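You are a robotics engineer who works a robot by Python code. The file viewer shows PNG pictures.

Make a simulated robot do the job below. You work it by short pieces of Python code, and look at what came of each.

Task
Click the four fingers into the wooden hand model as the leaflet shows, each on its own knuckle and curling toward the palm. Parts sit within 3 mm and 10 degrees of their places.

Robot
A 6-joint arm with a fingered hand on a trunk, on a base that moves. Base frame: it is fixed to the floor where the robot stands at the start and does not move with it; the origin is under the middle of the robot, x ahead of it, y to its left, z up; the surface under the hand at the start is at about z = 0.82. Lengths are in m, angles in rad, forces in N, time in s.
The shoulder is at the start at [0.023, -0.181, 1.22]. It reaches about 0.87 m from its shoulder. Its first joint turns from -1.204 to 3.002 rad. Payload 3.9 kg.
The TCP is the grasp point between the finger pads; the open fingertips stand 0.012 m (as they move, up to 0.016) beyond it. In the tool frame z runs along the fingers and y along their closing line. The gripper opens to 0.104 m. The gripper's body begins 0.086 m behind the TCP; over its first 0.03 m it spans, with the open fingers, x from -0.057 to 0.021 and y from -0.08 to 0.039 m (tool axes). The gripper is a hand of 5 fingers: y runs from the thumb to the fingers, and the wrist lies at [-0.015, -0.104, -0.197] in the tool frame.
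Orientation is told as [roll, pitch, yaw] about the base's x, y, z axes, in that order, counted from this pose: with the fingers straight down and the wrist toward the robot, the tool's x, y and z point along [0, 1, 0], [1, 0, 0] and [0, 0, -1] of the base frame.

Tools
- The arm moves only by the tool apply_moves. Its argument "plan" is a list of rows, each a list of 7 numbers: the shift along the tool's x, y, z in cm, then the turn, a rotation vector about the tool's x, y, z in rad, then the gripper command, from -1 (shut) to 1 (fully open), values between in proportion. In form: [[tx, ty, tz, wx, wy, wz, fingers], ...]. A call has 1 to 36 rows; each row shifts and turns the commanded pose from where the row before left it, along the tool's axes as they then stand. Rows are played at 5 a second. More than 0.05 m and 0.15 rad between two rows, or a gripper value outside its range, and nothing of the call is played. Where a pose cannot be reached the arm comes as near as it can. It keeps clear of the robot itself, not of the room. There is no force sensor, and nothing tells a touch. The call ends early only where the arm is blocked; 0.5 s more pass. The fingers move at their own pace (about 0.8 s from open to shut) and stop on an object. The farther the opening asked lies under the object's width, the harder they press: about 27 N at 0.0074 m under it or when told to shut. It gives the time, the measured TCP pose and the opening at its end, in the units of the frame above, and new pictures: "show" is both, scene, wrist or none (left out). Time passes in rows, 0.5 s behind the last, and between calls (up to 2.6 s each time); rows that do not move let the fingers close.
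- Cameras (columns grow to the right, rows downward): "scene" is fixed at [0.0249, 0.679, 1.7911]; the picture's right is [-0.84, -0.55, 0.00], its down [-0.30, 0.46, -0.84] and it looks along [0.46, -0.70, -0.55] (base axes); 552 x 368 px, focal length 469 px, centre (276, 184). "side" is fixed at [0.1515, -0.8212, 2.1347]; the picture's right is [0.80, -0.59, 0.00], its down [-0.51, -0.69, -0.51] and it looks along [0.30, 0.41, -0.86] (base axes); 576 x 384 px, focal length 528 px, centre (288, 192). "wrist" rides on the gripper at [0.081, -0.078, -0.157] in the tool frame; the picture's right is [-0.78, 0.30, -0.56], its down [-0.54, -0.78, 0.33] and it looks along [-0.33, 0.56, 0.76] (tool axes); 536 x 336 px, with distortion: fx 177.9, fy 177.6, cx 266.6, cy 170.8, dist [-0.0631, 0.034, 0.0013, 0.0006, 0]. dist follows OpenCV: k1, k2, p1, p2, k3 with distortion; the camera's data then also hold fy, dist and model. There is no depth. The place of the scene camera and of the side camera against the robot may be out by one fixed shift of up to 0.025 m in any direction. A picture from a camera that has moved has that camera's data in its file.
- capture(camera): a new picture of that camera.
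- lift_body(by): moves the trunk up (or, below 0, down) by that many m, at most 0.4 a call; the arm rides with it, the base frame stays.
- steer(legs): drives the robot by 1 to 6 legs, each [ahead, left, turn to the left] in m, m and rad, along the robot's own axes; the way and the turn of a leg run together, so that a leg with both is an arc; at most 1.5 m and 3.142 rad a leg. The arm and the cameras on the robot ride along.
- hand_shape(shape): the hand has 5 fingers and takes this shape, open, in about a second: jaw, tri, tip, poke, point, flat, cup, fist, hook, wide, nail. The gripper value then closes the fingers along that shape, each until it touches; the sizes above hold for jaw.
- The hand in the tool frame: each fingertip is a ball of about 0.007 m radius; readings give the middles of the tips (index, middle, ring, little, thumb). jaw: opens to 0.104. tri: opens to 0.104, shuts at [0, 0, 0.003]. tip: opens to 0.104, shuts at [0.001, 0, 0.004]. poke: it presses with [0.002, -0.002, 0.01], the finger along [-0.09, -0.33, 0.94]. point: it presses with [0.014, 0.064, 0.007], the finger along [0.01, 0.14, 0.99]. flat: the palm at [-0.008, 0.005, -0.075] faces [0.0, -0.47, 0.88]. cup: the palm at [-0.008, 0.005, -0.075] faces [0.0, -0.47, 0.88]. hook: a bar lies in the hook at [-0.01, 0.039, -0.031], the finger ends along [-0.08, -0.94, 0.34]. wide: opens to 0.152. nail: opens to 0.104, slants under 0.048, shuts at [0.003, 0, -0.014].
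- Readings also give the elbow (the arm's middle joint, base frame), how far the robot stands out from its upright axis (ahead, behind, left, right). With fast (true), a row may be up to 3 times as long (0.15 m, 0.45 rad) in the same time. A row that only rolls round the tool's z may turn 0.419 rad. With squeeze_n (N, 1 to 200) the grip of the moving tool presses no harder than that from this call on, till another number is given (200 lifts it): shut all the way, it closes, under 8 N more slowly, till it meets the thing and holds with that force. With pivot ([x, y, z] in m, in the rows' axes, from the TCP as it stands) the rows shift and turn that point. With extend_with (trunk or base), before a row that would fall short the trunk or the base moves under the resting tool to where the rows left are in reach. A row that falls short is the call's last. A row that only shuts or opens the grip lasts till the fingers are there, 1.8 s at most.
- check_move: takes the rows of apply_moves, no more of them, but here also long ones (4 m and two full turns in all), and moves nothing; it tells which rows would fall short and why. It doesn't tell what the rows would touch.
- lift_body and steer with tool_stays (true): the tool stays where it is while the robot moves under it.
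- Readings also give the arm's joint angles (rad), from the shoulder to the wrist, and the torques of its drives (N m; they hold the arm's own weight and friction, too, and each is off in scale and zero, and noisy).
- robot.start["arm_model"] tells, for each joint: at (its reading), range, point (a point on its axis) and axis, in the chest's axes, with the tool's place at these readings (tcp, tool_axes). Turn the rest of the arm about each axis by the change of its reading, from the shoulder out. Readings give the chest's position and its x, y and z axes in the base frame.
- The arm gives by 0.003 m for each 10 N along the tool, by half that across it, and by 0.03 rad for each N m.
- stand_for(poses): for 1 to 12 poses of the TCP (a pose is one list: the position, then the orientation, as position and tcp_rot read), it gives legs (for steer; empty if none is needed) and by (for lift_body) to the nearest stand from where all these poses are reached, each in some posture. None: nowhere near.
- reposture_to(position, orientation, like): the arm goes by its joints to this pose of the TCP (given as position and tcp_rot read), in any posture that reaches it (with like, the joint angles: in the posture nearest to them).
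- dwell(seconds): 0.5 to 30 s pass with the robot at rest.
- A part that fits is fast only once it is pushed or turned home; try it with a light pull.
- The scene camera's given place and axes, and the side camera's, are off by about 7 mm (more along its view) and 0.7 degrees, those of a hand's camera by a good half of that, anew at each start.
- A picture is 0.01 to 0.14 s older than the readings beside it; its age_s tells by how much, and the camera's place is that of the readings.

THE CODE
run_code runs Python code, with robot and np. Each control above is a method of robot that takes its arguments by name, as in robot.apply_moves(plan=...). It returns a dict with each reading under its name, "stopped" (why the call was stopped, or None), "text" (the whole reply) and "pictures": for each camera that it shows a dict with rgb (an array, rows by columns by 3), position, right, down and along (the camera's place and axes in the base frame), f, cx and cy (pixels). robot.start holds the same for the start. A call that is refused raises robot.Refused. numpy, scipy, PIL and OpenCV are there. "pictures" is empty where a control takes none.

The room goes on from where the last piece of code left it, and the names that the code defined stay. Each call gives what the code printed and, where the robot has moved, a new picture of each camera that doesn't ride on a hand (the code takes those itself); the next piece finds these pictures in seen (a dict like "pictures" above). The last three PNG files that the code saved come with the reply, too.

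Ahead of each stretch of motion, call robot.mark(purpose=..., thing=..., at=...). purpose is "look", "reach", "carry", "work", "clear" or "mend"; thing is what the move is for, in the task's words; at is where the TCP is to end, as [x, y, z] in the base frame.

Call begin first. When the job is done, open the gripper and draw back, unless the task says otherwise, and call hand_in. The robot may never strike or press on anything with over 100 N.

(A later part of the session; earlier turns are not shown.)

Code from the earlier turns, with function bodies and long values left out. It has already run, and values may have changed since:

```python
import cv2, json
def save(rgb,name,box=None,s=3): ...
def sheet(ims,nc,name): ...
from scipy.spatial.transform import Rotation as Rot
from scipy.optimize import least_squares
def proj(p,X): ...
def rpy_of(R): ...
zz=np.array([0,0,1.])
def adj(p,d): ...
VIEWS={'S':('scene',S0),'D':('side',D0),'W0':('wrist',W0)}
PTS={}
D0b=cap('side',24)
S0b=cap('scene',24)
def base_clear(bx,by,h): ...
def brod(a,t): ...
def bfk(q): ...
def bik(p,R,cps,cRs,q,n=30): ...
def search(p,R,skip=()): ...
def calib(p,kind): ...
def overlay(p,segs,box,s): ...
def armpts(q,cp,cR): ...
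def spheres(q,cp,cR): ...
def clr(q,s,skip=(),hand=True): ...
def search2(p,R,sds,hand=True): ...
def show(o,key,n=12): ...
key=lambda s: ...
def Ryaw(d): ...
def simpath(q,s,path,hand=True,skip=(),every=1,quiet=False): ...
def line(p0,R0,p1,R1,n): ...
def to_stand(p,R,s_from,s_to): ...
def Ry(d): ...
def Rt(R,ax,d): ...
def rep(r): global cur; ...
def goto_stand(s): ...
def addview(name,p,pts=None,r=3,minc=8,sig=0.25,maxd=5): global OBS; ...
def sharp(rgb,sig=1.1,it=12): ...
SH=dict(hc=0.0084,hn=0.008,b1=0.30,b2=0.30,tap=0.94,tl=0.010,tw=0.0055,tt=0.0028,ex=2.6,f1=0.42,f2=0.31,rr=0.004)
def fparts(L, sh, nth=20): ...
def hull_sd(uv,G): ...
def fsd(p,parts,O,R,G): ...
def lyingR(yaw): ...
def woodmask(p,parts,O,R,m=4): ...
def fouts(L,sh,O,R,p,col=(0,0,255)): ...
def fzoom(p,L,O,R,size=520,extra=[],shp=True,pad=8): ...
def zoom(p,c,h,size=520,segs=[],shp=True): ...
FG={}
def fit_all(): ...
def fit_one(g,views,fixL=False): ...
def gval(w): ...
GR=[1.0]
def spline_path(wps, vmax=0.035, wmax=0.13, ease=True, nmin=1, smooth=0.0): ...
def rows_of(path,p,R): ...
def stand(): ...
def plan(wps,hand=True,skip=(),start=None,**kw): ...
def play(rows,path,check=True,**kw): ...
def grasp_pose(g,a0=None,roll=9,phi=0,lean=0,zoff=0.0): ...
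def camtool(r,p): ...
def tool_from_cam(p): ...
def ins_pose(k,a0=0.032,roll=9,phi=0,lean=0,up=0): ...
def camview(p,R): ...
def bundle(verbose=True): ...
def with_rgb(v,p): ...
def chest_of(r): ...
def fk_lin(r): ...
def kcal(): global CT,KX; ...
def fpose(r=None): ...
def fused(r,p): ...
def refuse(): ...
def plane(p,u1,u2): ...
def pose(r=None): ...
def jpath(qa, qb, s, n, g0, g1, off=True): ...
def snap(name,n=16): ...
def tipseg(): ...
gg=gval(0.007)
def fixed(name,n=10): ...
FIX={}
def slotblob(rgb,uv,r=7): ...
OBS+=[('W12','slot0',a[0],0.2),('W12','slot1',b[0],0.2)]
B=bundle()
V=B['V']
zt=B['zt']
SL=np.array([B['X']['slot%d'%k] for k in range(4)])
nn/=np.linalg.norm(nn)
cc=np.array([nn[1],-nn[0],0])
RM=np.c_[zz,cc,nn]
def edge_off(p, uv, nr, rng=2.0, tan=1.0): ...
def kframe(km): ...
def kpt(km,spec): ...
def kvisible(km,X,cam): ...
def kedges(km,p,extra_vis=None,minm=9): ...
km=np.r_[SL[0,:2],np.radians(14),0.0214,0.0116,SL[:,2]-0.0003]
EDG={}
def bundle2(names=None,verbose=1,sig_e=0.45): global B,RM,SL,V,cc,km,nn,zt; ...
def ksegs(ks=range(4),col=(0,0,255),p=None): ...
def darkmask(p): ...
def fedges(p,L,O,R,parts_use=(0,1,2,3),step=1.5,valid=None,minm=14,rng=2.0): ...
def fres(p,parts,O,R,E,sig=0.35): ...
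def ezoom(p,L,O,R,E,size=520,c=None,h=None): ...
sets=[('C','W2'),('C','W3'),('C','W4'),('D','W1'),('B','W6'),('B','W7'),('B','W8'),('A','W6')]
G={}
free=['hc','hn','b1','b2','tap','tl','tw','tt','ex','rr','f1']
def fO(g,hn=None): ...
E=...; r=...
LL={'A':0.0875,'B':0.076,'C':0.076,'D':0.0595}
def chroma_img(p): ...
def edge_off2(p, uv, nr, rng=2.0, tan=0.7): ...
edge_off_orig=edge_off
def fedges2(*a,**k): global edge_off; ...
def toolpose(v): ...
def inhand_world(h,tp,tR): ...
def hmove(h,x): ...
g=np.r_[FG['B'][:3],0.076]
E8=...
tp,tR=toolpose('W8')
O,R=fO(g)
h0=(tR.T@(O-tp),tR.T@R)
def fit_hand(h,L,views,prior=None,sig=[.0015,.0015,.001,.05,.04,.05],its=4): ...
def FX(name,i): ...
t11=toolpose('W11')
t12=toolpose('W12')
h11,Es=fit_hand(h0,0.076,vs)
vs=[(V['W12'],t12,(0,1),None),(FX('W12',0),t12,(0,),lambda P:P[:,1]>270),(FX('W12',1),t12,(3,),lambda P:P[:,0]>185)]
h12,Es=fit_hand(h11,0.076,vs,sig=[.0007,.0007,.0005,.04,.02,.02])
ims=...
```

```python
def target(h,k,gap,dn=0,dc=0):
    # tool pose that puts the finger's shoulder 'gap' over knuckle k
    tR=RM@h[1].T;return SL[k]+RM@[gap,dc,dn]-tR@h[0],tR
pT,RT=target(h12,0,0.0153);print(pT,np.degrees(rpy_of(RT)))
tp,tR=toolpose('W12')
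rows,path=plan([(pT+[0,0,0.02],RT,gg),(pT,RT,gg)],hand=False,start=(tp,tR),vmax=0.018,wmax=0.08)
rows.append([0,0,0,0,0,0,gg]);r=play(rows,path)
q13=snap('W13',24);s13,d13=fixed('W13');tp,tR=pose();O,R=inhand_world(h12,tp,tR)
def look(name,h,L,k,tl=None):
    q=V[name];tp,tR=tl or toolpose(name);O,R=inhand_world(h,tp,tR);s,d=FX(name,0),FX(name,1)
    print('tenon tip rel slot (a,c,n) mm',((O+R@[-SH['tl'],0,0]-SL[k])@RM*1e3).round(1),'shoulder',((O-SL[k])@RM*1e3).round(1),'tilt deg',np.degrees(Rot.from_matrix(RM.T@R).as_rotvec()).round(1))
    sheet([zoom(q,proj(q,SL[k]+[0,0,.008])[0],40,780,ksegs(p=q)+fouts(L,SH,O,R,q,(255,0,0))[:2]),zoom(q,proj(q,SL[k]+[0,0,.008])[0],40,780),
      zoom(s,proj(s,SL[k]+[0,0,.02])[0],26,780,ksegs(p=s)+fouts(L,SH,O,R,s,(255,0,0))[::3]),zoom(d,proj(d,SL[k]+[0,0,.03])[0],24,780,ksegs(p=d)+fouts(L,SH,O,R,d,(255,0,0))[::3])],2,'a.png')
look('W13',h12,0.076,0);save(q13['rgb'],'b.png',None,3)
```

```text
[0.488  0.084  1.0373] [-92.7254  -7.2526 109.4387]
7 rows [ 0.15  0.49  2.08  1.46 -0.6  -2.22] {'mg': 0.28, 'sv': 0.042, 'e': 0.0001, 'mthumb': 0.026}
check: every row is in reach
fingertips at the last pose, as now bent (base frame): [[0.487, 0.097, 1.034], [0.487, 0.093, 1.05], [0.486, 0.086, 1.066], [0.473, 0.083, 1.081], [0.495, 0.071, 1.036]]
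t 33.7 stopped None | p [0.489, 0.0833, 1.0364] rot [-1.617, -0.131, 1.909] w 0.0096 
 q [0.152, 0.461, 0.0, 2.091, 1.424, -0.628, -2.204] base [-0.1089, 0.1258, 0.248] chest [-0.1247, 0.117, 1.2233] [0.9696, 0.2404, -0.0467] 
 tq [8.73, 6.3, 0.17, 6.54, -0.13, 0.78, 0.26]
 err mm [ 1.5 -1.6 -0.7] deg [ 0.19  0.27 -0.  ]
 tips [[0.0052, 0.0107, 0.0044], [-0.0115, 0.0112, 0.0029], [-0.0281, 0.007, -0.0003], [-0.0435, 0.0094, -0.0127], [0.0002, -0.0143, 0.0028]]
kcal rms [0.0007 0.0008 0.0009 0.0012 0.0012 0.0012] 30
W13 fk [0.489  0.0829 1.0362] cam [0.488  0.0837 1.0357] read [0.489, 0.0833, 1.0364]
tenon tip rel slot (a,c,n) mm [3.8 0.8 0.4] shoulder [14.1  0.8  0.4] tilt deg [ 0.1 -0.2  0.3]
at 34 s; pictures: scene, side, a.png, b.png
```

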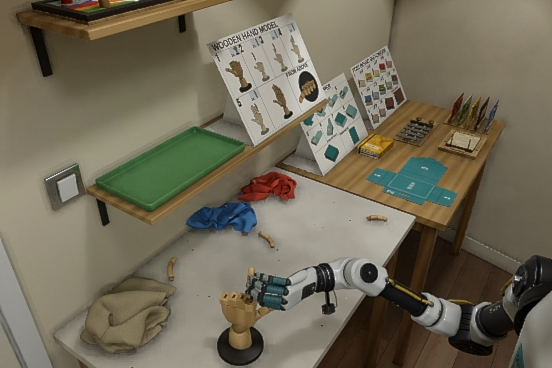

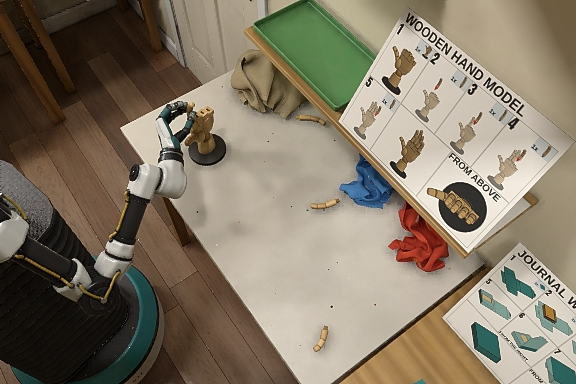

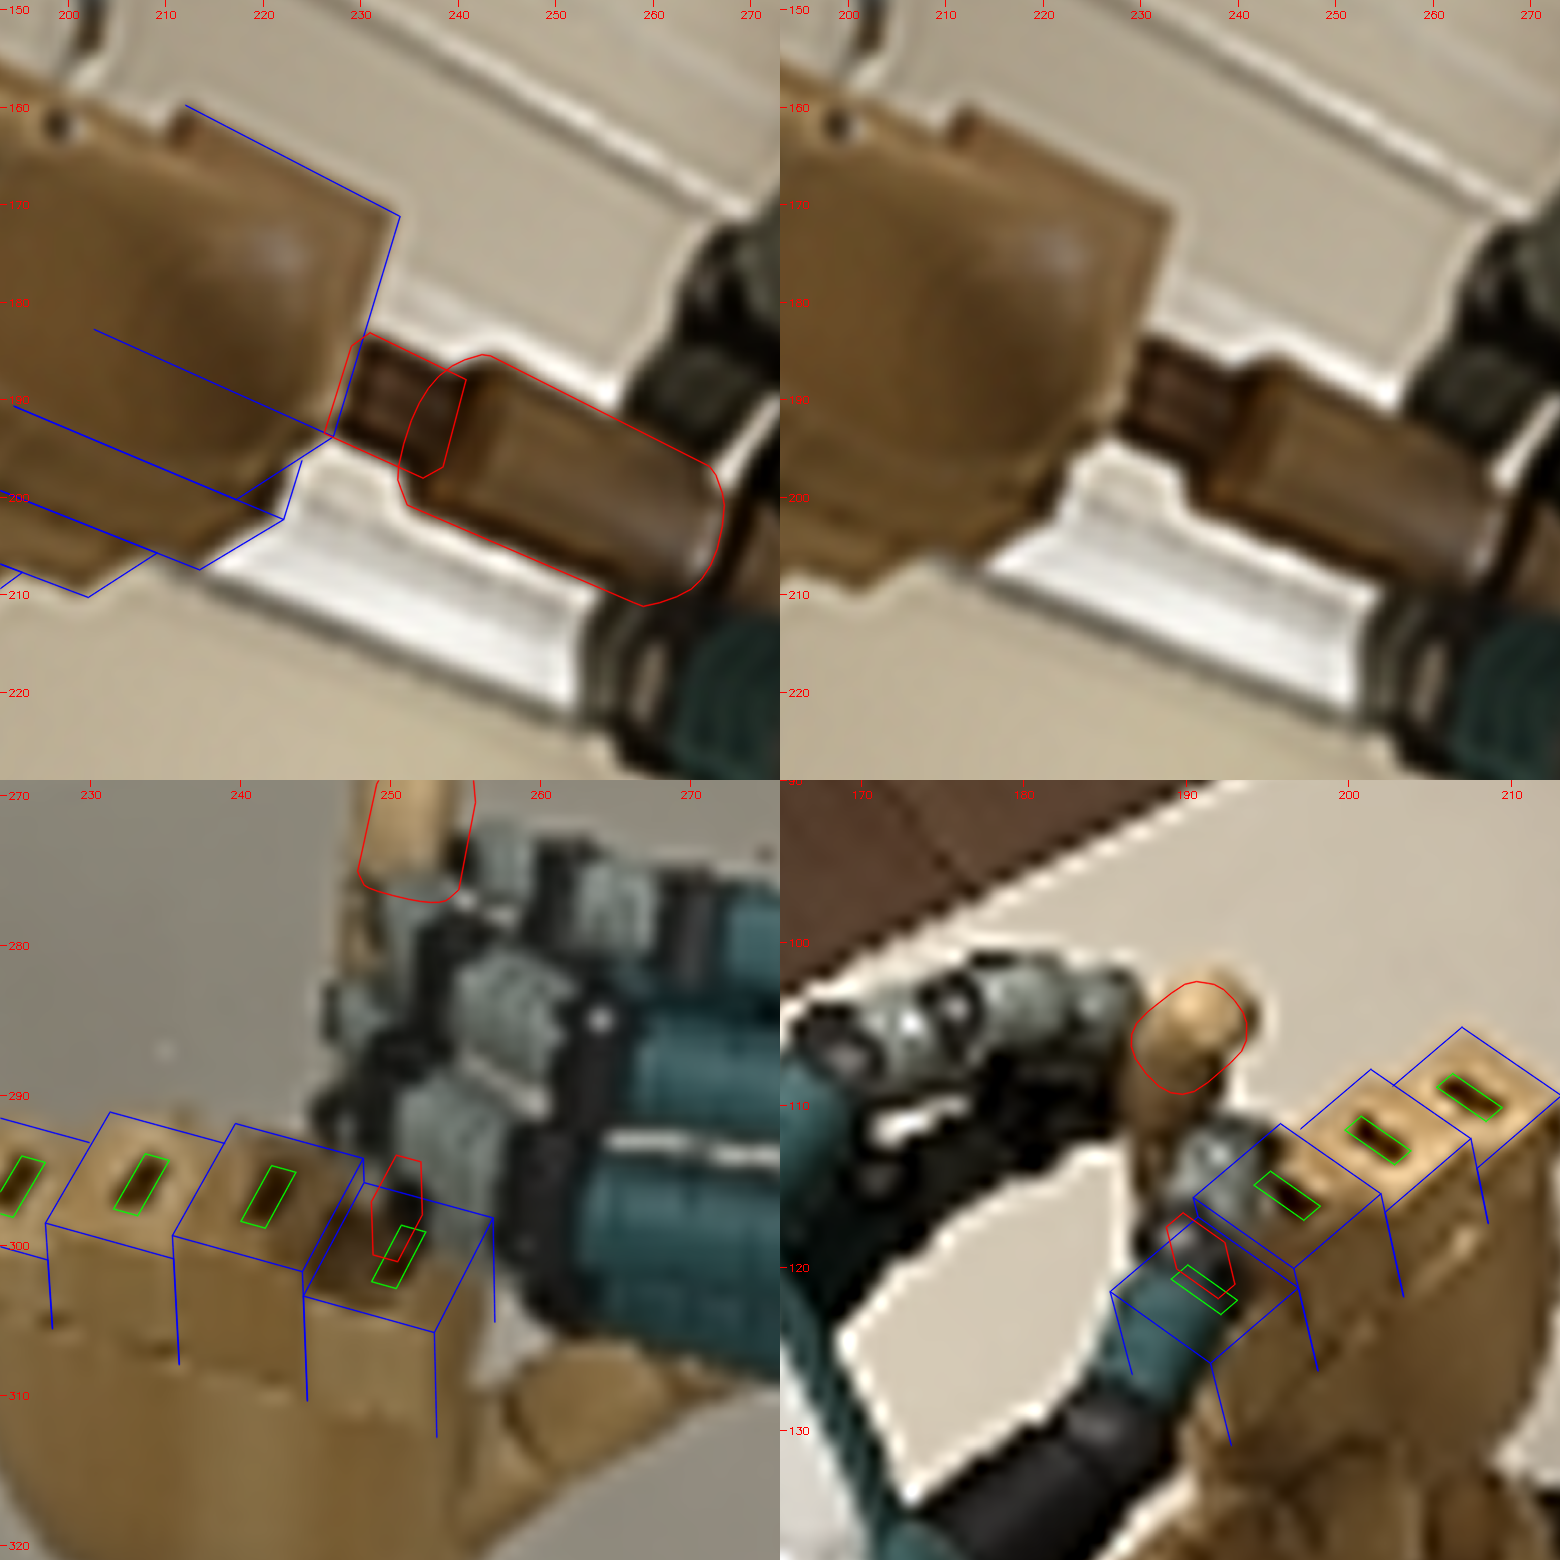

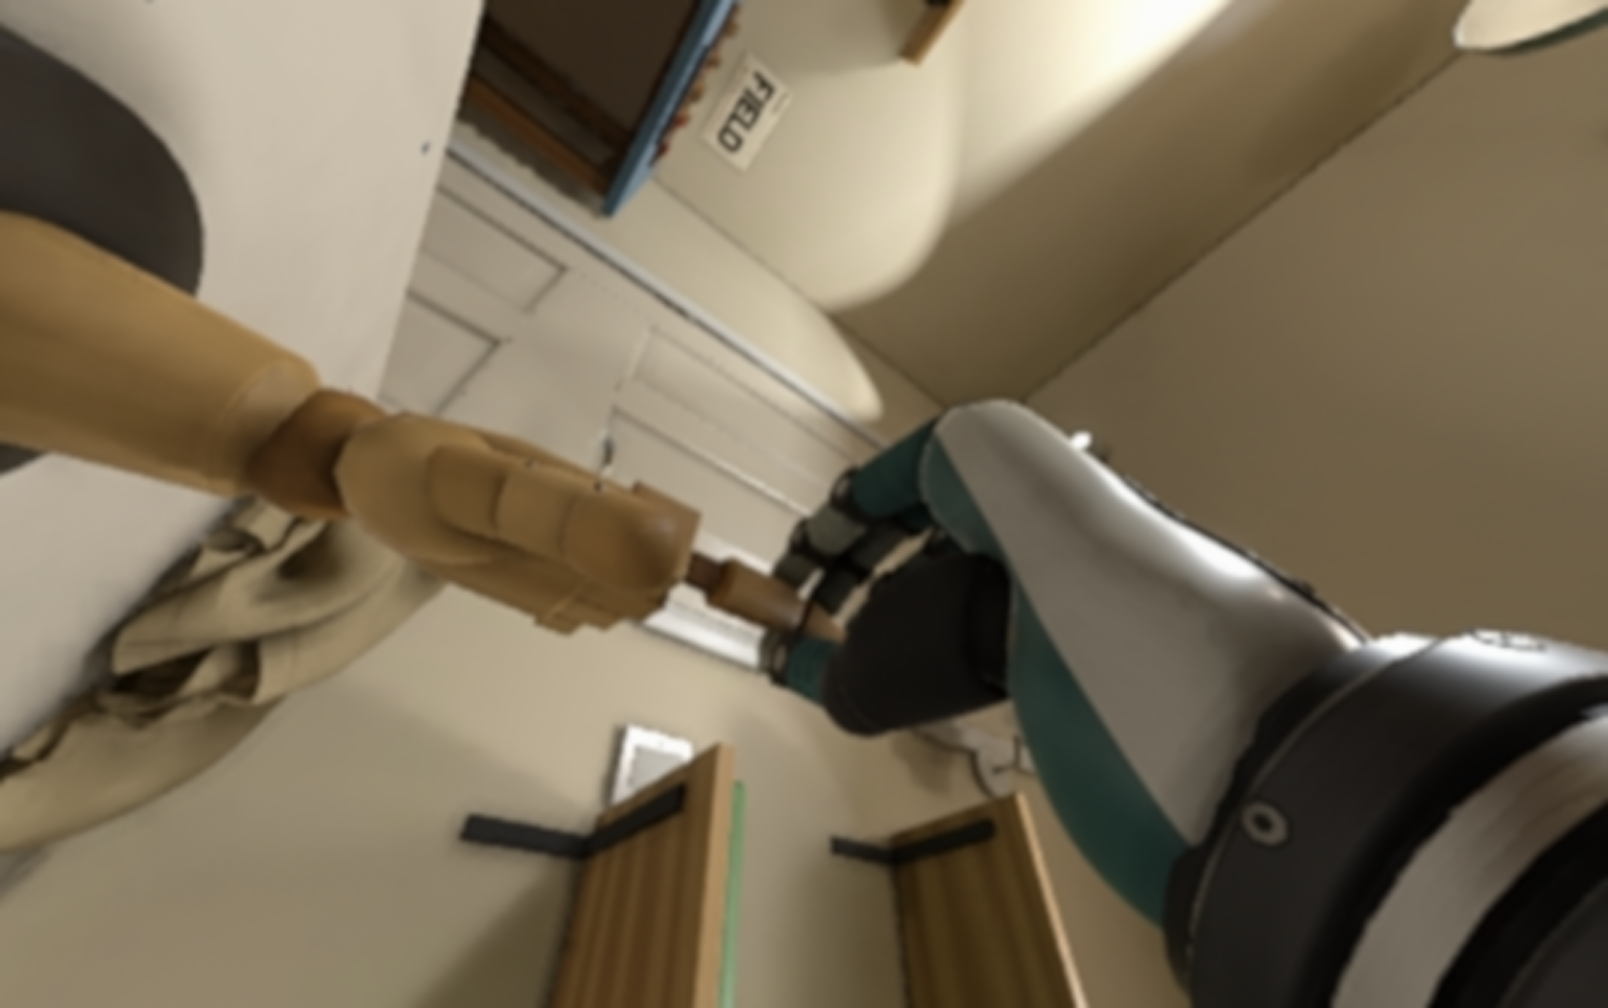

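```python
def sil_only(p,extra=None):
    # keep only knuckle edges that border on something other than wood
    ch=chroma_img(p)
    def f_(X):
        uv=proj(p,X);o=np.zeros(len(X),bool)
        for d in((3,0),(-3,0),(0,3),(0,-3),(2,2),(-2,2),(2,-2),(-2,-2)):
            u=np.round(uv+d).astype(int).clip([0,0],[535,335]);o|=(ch[u[:,1],u[:,0]]<0.12)&(p['rgb'][u[:,1],u[:,0]].mean(1)>110)
        return o if extra is None else o&extra(uv)
    return f_
addview('W13',VIEWS['W13'][1],['c0'],r=3)
for it in range(2):
    EDG['W13']=kedges(km,V['W13'],sil_only(V['W13']),minm=20);bundle2(verbose=it)
t13=toolpose('W13');t12=toolpose('W12');t11=toolpose('W11')
vs=[(V['W13'],t13,(0,1),lambda P:P[:,0]>231),(FX('W13',0),t13,(2,3),lambda P:(P[:,1]<272)|((P[:,1]<281)&(P[:,0]<250))),(FX('W13',1),t13,(3,),lambda P:(P[:,0]>190)&(P[:,1]<108)),(FX('W12',0),t12,(0,),lambda P:P[:,1]>270),(V['W12'],t12,(0,1),None)]
h13,Es=fit_hand(h12,0.076,vs,sig=[.0007,.0007,.0007,.04,.02,.02])
sheet([ezoom(p,0.076,*inhand_world(h13,*tl),E,400,c,h_) for (p,tl,_,_),E,c,h_ in zip(vs,Es,[(250,198),(251,274),(190,107),(254,266)],[28,14,10,12])],4,'b.png')
look('W13',h13,0.076,0)
```

```text
c0 [142.2  49.8] [-0.8 -1. ] 49 ok
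cost 70.1 527 zt 0.8204 wrist [ 0.0001  0.0013  0.0048 -0.      0.      0.0036] 
 km [0.4914 0.0844 0.2459 0.0212 0.0121 0.9908 0.9959 0.9909 0.9828] dz 0.000472517163562307 
 sd [0.0006 0.0006 0.0037 0.0001 0.0001 0.0005 0.0005 0.0006 0.0006]
cost 64.4 526 zt 0.8203 wrist [0.0001 0.0014 0.0048 0.     0.0001 0.0036] 
 km [0.4914 0.0844 0.246  0.0212 0.0121 0.9907 0.9958 0.9908 0.9828] dz 0.0004194733918984187 
 sd [0.0006 0.0006 0.0037 0.0001 0.0001 0.0005 0.0005 0.0006 0.0006]
  edges S 51 med|e| 0.22 
  edges D 57 med|e| 0.12 
  edges W11 48 med|e| 0.18 [-0.0002 -0.     -0.0002 -0.0004 -0.0002 -0.0005]
  edges W12 44 med|e| 0.23 [-0.0004  0.0001 -0.0003  0.      0.0004 -0.0001]
  edges W13 27 med|e| 0.09 [ 0.0002  0.0002  0.0004  0.0004 -0.0005  0.0001]
  big [('W0', 'c12', array([0.7, 0. ])), ('W2', 'c6', array([ 1.3, -0.2])), ('W12', 'slot1', array([-0.4,  0.7]))]
dx [-0.0002  0.0003  0.0009 -0.0329  0.0234 -0.0023  0.1704] 
 sd [0.0002 0.0001 0.0002 0.0349 0.0062 0.0054 0.0606] cost 37.3/143 
 tenon tip [ 0.0408 -0.0058  0.0017] base [ 0.0306 -0.0044  0.0024] a [-0.9893  0.1304  0.0661] n [ 0.0587 -0.0599  0.9965]
tenon tip rel slot (a,c,n) mm [4.8 0.6 0.8] shoulder [15.1  0.5  1.1] tilt deg [ 2.1 -1.2 -0. ]
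at 34 s; pictures: b.png, a.png
```

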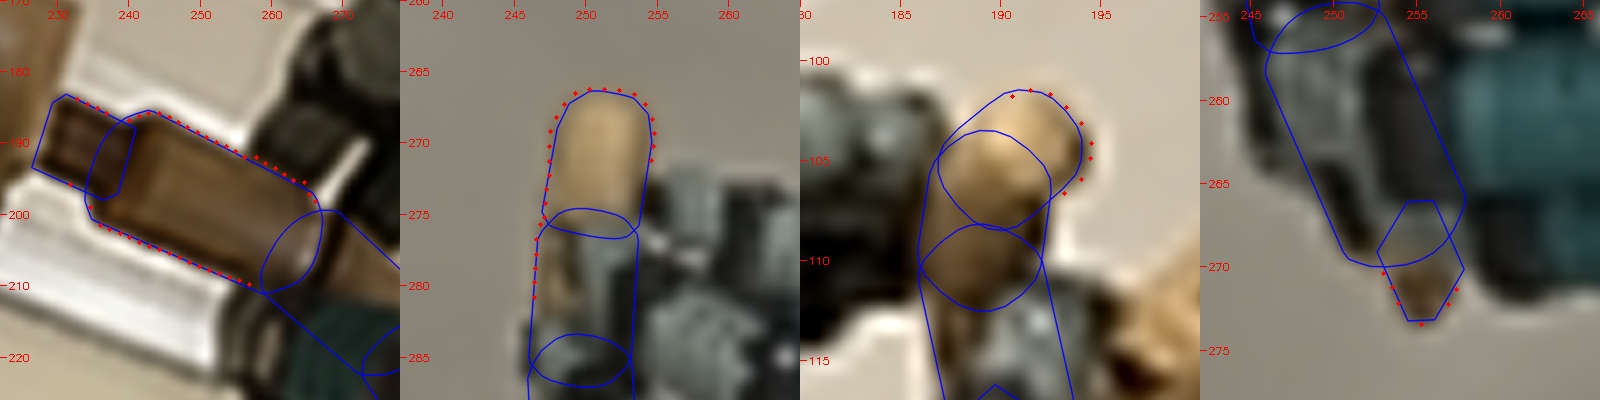

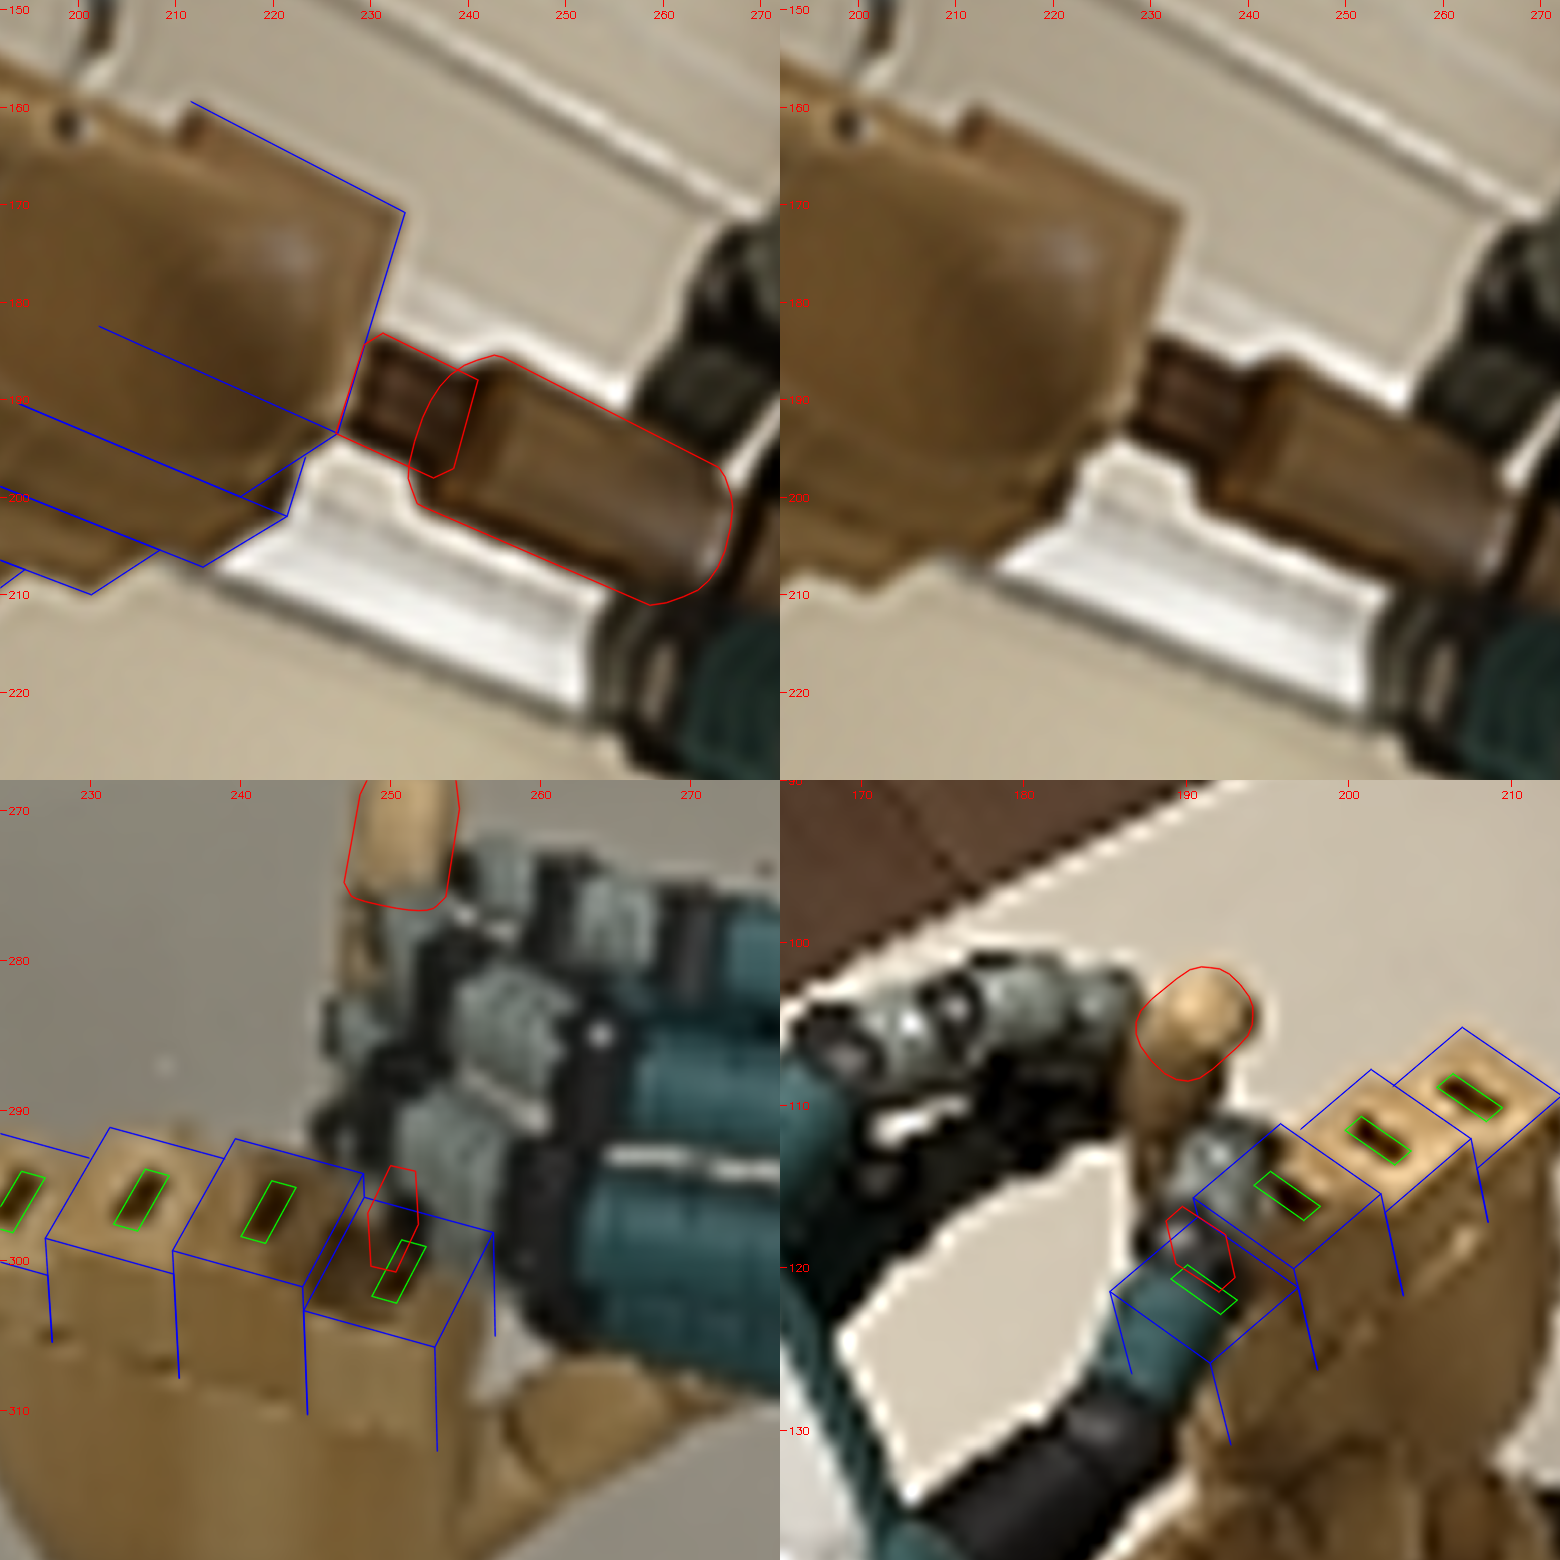

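```python
robot.mark(purpose='work',thing='index finger into its knuckle',at=[float(v) for v in target(h13,0,0)[0]])
p1,RT=target(h13,0,0.0125);p2,_=target(h13,0,0.006)
rows,path=plan([(p1,RT,gg),(p2,RT,gg)],hand=False,start=t13,vmax=0.0025,wmax=0.03,ease=False)
rows.append([0,0,0,0,0,0,gg]);r=play(rows,path,check=False)
def local(name,k=None,extra=None):
    # pose of one wrist view against the knuckles, with the readings as prior
    base=calib(VIEWS[name][1],'wrist');x=np.zeros(6);sg=np.array([.0005]*3+[.0012]*3)
    for it in range(3):
        q=adj(base,x);sp,uv,nr,m=kedges(km,q,sil_only(q,extra),minm=20)
        x=least_squares(lambda x:np.r_[((proj(adj(base,x),kpt(km,sp))-uv)*nr).sum(1)/0.4,x/sg],x,x_scale=sg,loss='soft_l1').x
    V[name]=adj(base,x);print('local',len(m),x)
q14=snap('W14',20);fixed('W14');local('W14',extra=lambda uv:uv[:,1]<184)
look('W14',h13,0.076,0)
```

```text
4 rows [ 0.12  0.46  2.08  1.44 -0.57 -2.26] {'mg': 0.42, 'sv': 0.04, 'e': 0.0, 'mthumb': 0.015}
t 34.8 stopped None | p [0.4849, 0.0837, 1.0321] rot [-1.642, -0.13, 1.881] w 0.0095 
 q [0.126, 0.426, 0.0, 2.1, 1.391, -0.597, -2.239] base [-0.1089, 0.1258, 0.248] chest [-0.1241, 0.1181, 1.2234] [0.9696, 0.2404, -0.0461] 
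 tq [6.81, 4.57, 0.05, 4.59, -0.01, 0.04, 0.33]
 err mm [0.5 1.1 4.4] deg [-0.05 -0.42  0.05]
 tips [[0.0052, 0.0107, 0.0044], [-0.0115, 0.0112, 0.0029], [-0.0281, 0.007, -0.0003], [-0.0435, 0.0094, -0.0127], [-0.0005, -0.0142, 0.0034]]
kcal rms [0.0008 0.0008 0.0009 0.0011 0.0014 0.0012] 32
W14 fk [0.4869 0.0843 1.0314] cam [0.4863 0.0842 1.0299] read [0.4849, 0.0837, 1.0321]
local 6 [ 0.0006 -0.0001  0.0001 -0.0001 -0.0004 -0.    ]
tenon tip rel slot (a,c,n) mm [-0.3 -1.1 -0.3] shoulder [10.  -1.1 -0.3] tilt deg [ 0.1  0.3 -0.1]
at 35 s; pictures: scene, side, a.png
```

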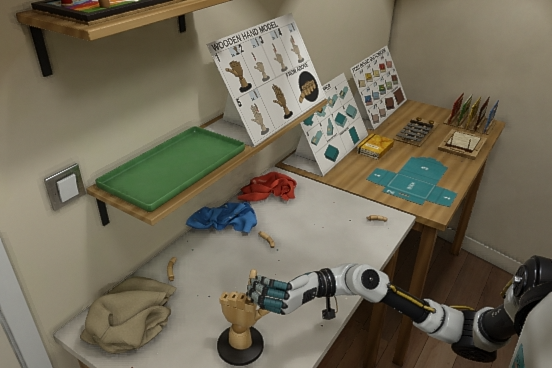

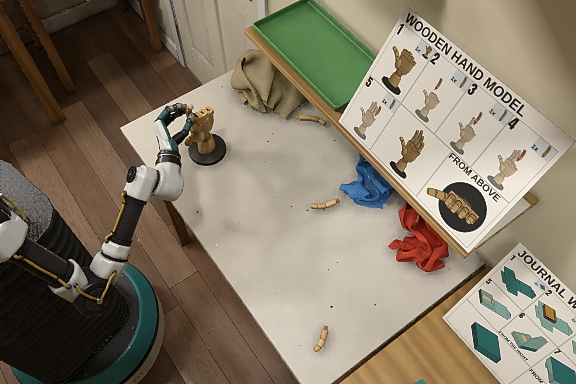

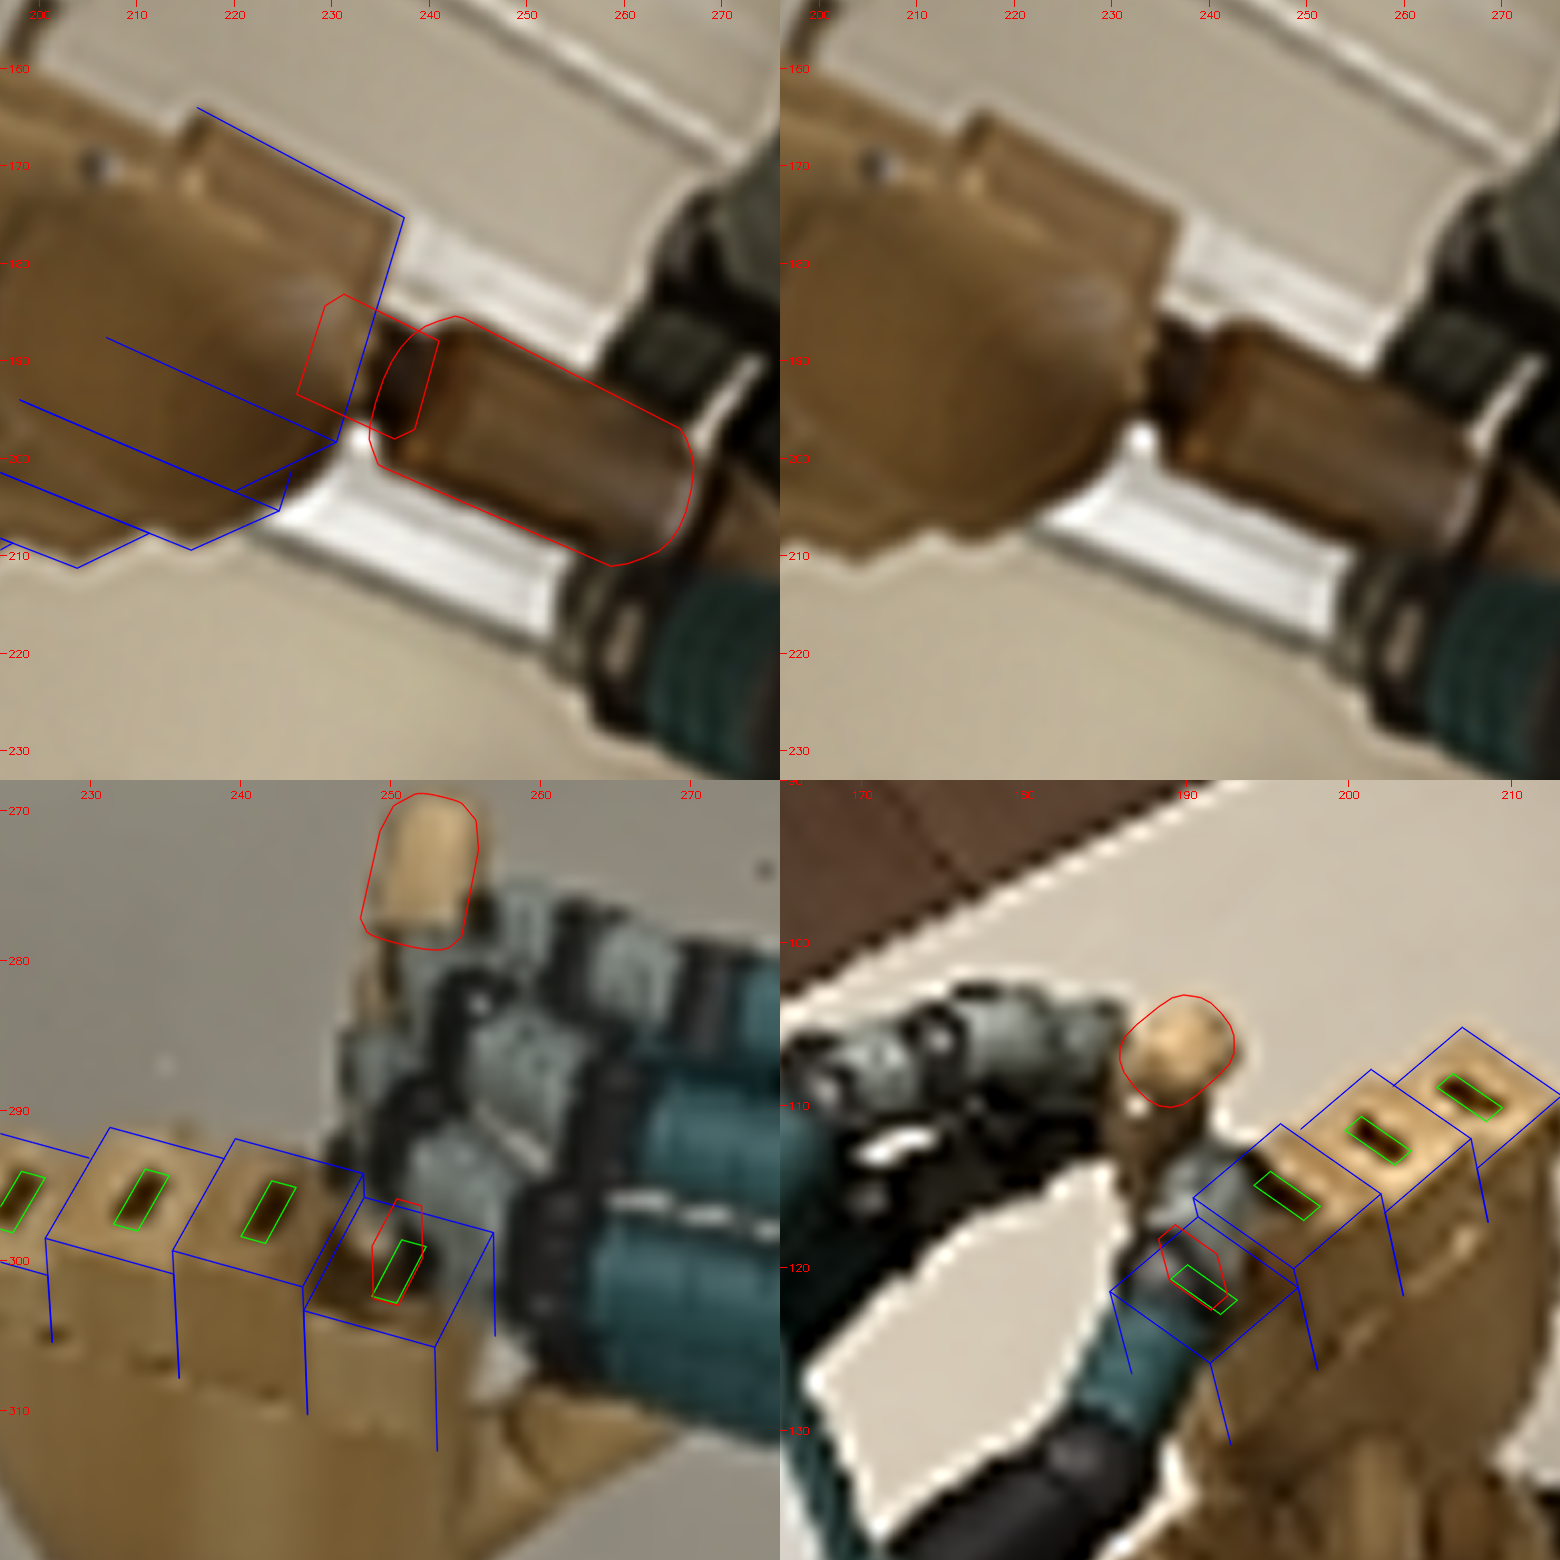

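```python
def nudge(steps,g=None,settle=1,**kw):
    # steps: shifts (a,c,n) in mm along the model's axes, one per row
    tp,tR=pose();rows=[[float(v) for v in np.r_[tR.T@(RM@np.array(s,float))*0.1,0,0,0,GR[0] if g is None else g]] for s in list(steps)+[(0,0,0)]*settle]
    r=rep(robot.apply_moves(plan=rows,**kw));GR[0]=rows[-1][6];return r
def measure(name,h,L,k,extra=lambda uv:uv[:,1]<184,n=20):
    snap(name,n);fixed(name,6);local(name,extra=extra);look(name,h,L,k)
nudge([(2.8,0.3,0),(0,0.9,0.2)])
measure('W15',h13,0.076,0)
```

```text
t 35.9 stopped None | p [0.4871, 0.0835, 1.0323] rot [-1.637, -0.13, 1.88] w 0.0079 
 q [0.129, 0.429, 0.0, 2.1, 1.386, -0.6, -2.225] base [-0.1089, 0.1258, 0.248] chest [-0.1249, 0.1179, 1.2227] [0.9696, 0.2404, -0.0467] 
 tq [8.2, 5.05, 0.2, 6.53, -0.13, 0.89, 0.23]
kcal rms [0.0008 0.0008 0.0009 0.0011 0.0013 0.0012] 34
W15 fk [0.4868 0.0835 1.0312] cam [0.4874 0.0836 1.0308] read [0.4871, 0.0835, 1.0323]
local 6 [ 0.0005  0.0003  0.0001  0.0003 -0.0004  0.0001]
tenon tip rel slot (a,c,n) mm [-0.   0.1 -0.3] shoulder [10.3  0.1 -0.3] tilt deg [ 0.1 -0.  -0. ]
at 36 s; pictures: scene, side, a.png
```

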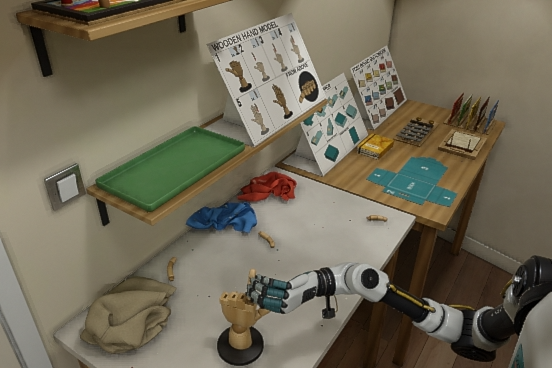

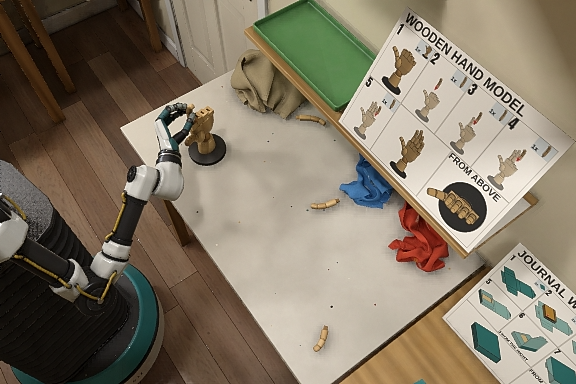

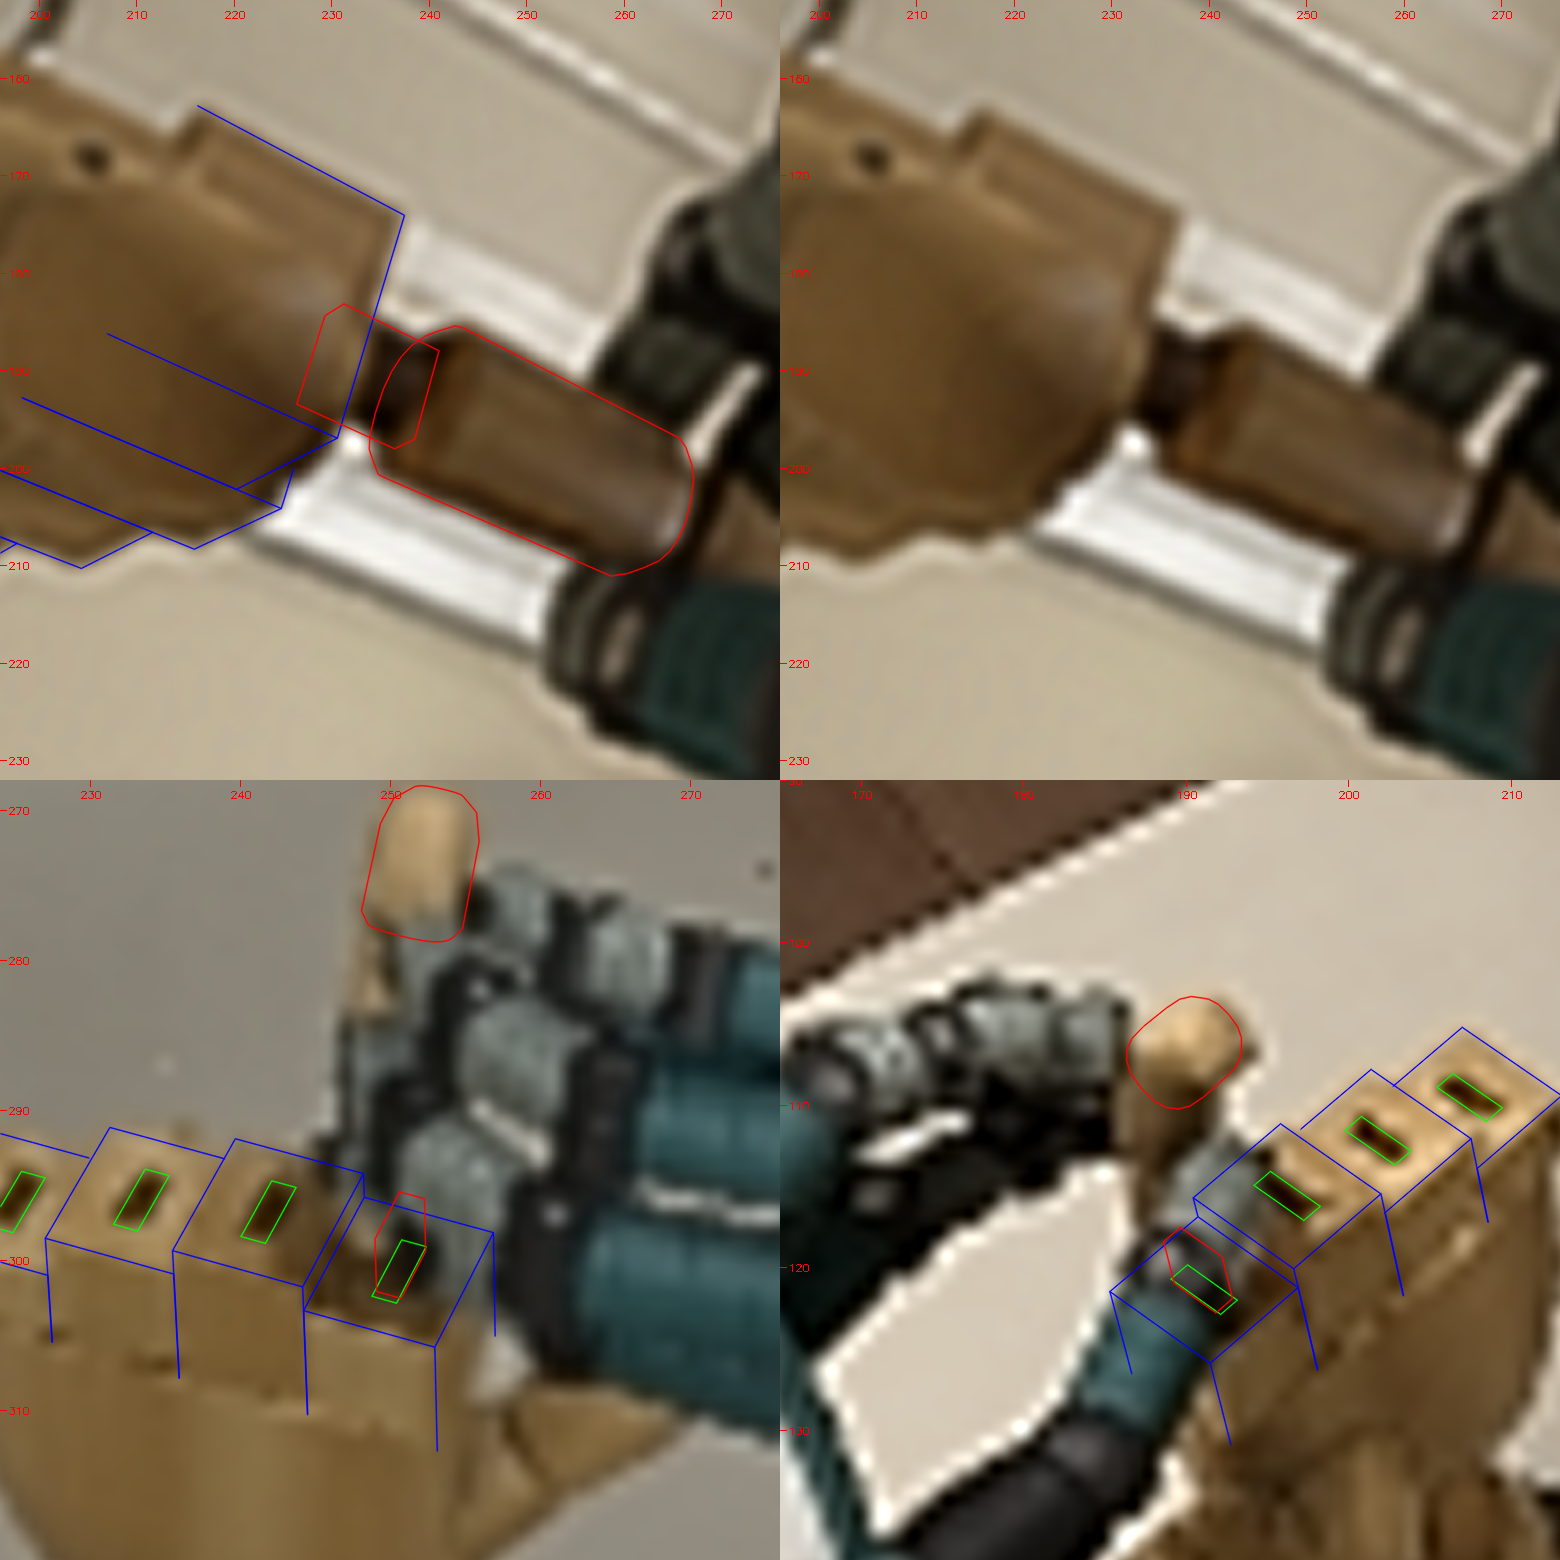

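```python
nudge([(-1.5,0,0.1),(-2,0.2,0),(-2.5,0.2,0)])
measure('W16',h13,0.076,0)
```

```text
t 37.3 stopped None | p [0.4881, 0.0814, 1.0247] rot [-1.637, -0.13, 1.88] w 0.0079 
 q [0.124, 0.435, 0.0, 2.086, 1.415, -0.593, -2.257] base [-0.1089, 0.1258, 0.248] chest [-0.125, 0.1179, 1.2227] [0.9696, 0.2404, -0.0466] 
 tq [8.5, 6.22, 0.13, 6.61, -0.25, 0.85, 0.25]
kcal rms [0.0007 0.0008 0.0009 0.0012 0.0013 0.0011] 36
W16 fk [0.4877 0.0819 1.0252] cam [0.4876 0.0827 1.0256] read [0.4881, 0.0814, 1.0247]
local 6 [ 0.0002  0.0004  0.      0.0003 -0.0002  0.0001]
tenon tip rel slot (a,c,n) mm [-6.1  1.8  0.3] shoulder [4.2 1.8 0.3] tilt deg [ 0.1 -0.  -0.1]
at 37 s; pictures: scene, side, a.png
```

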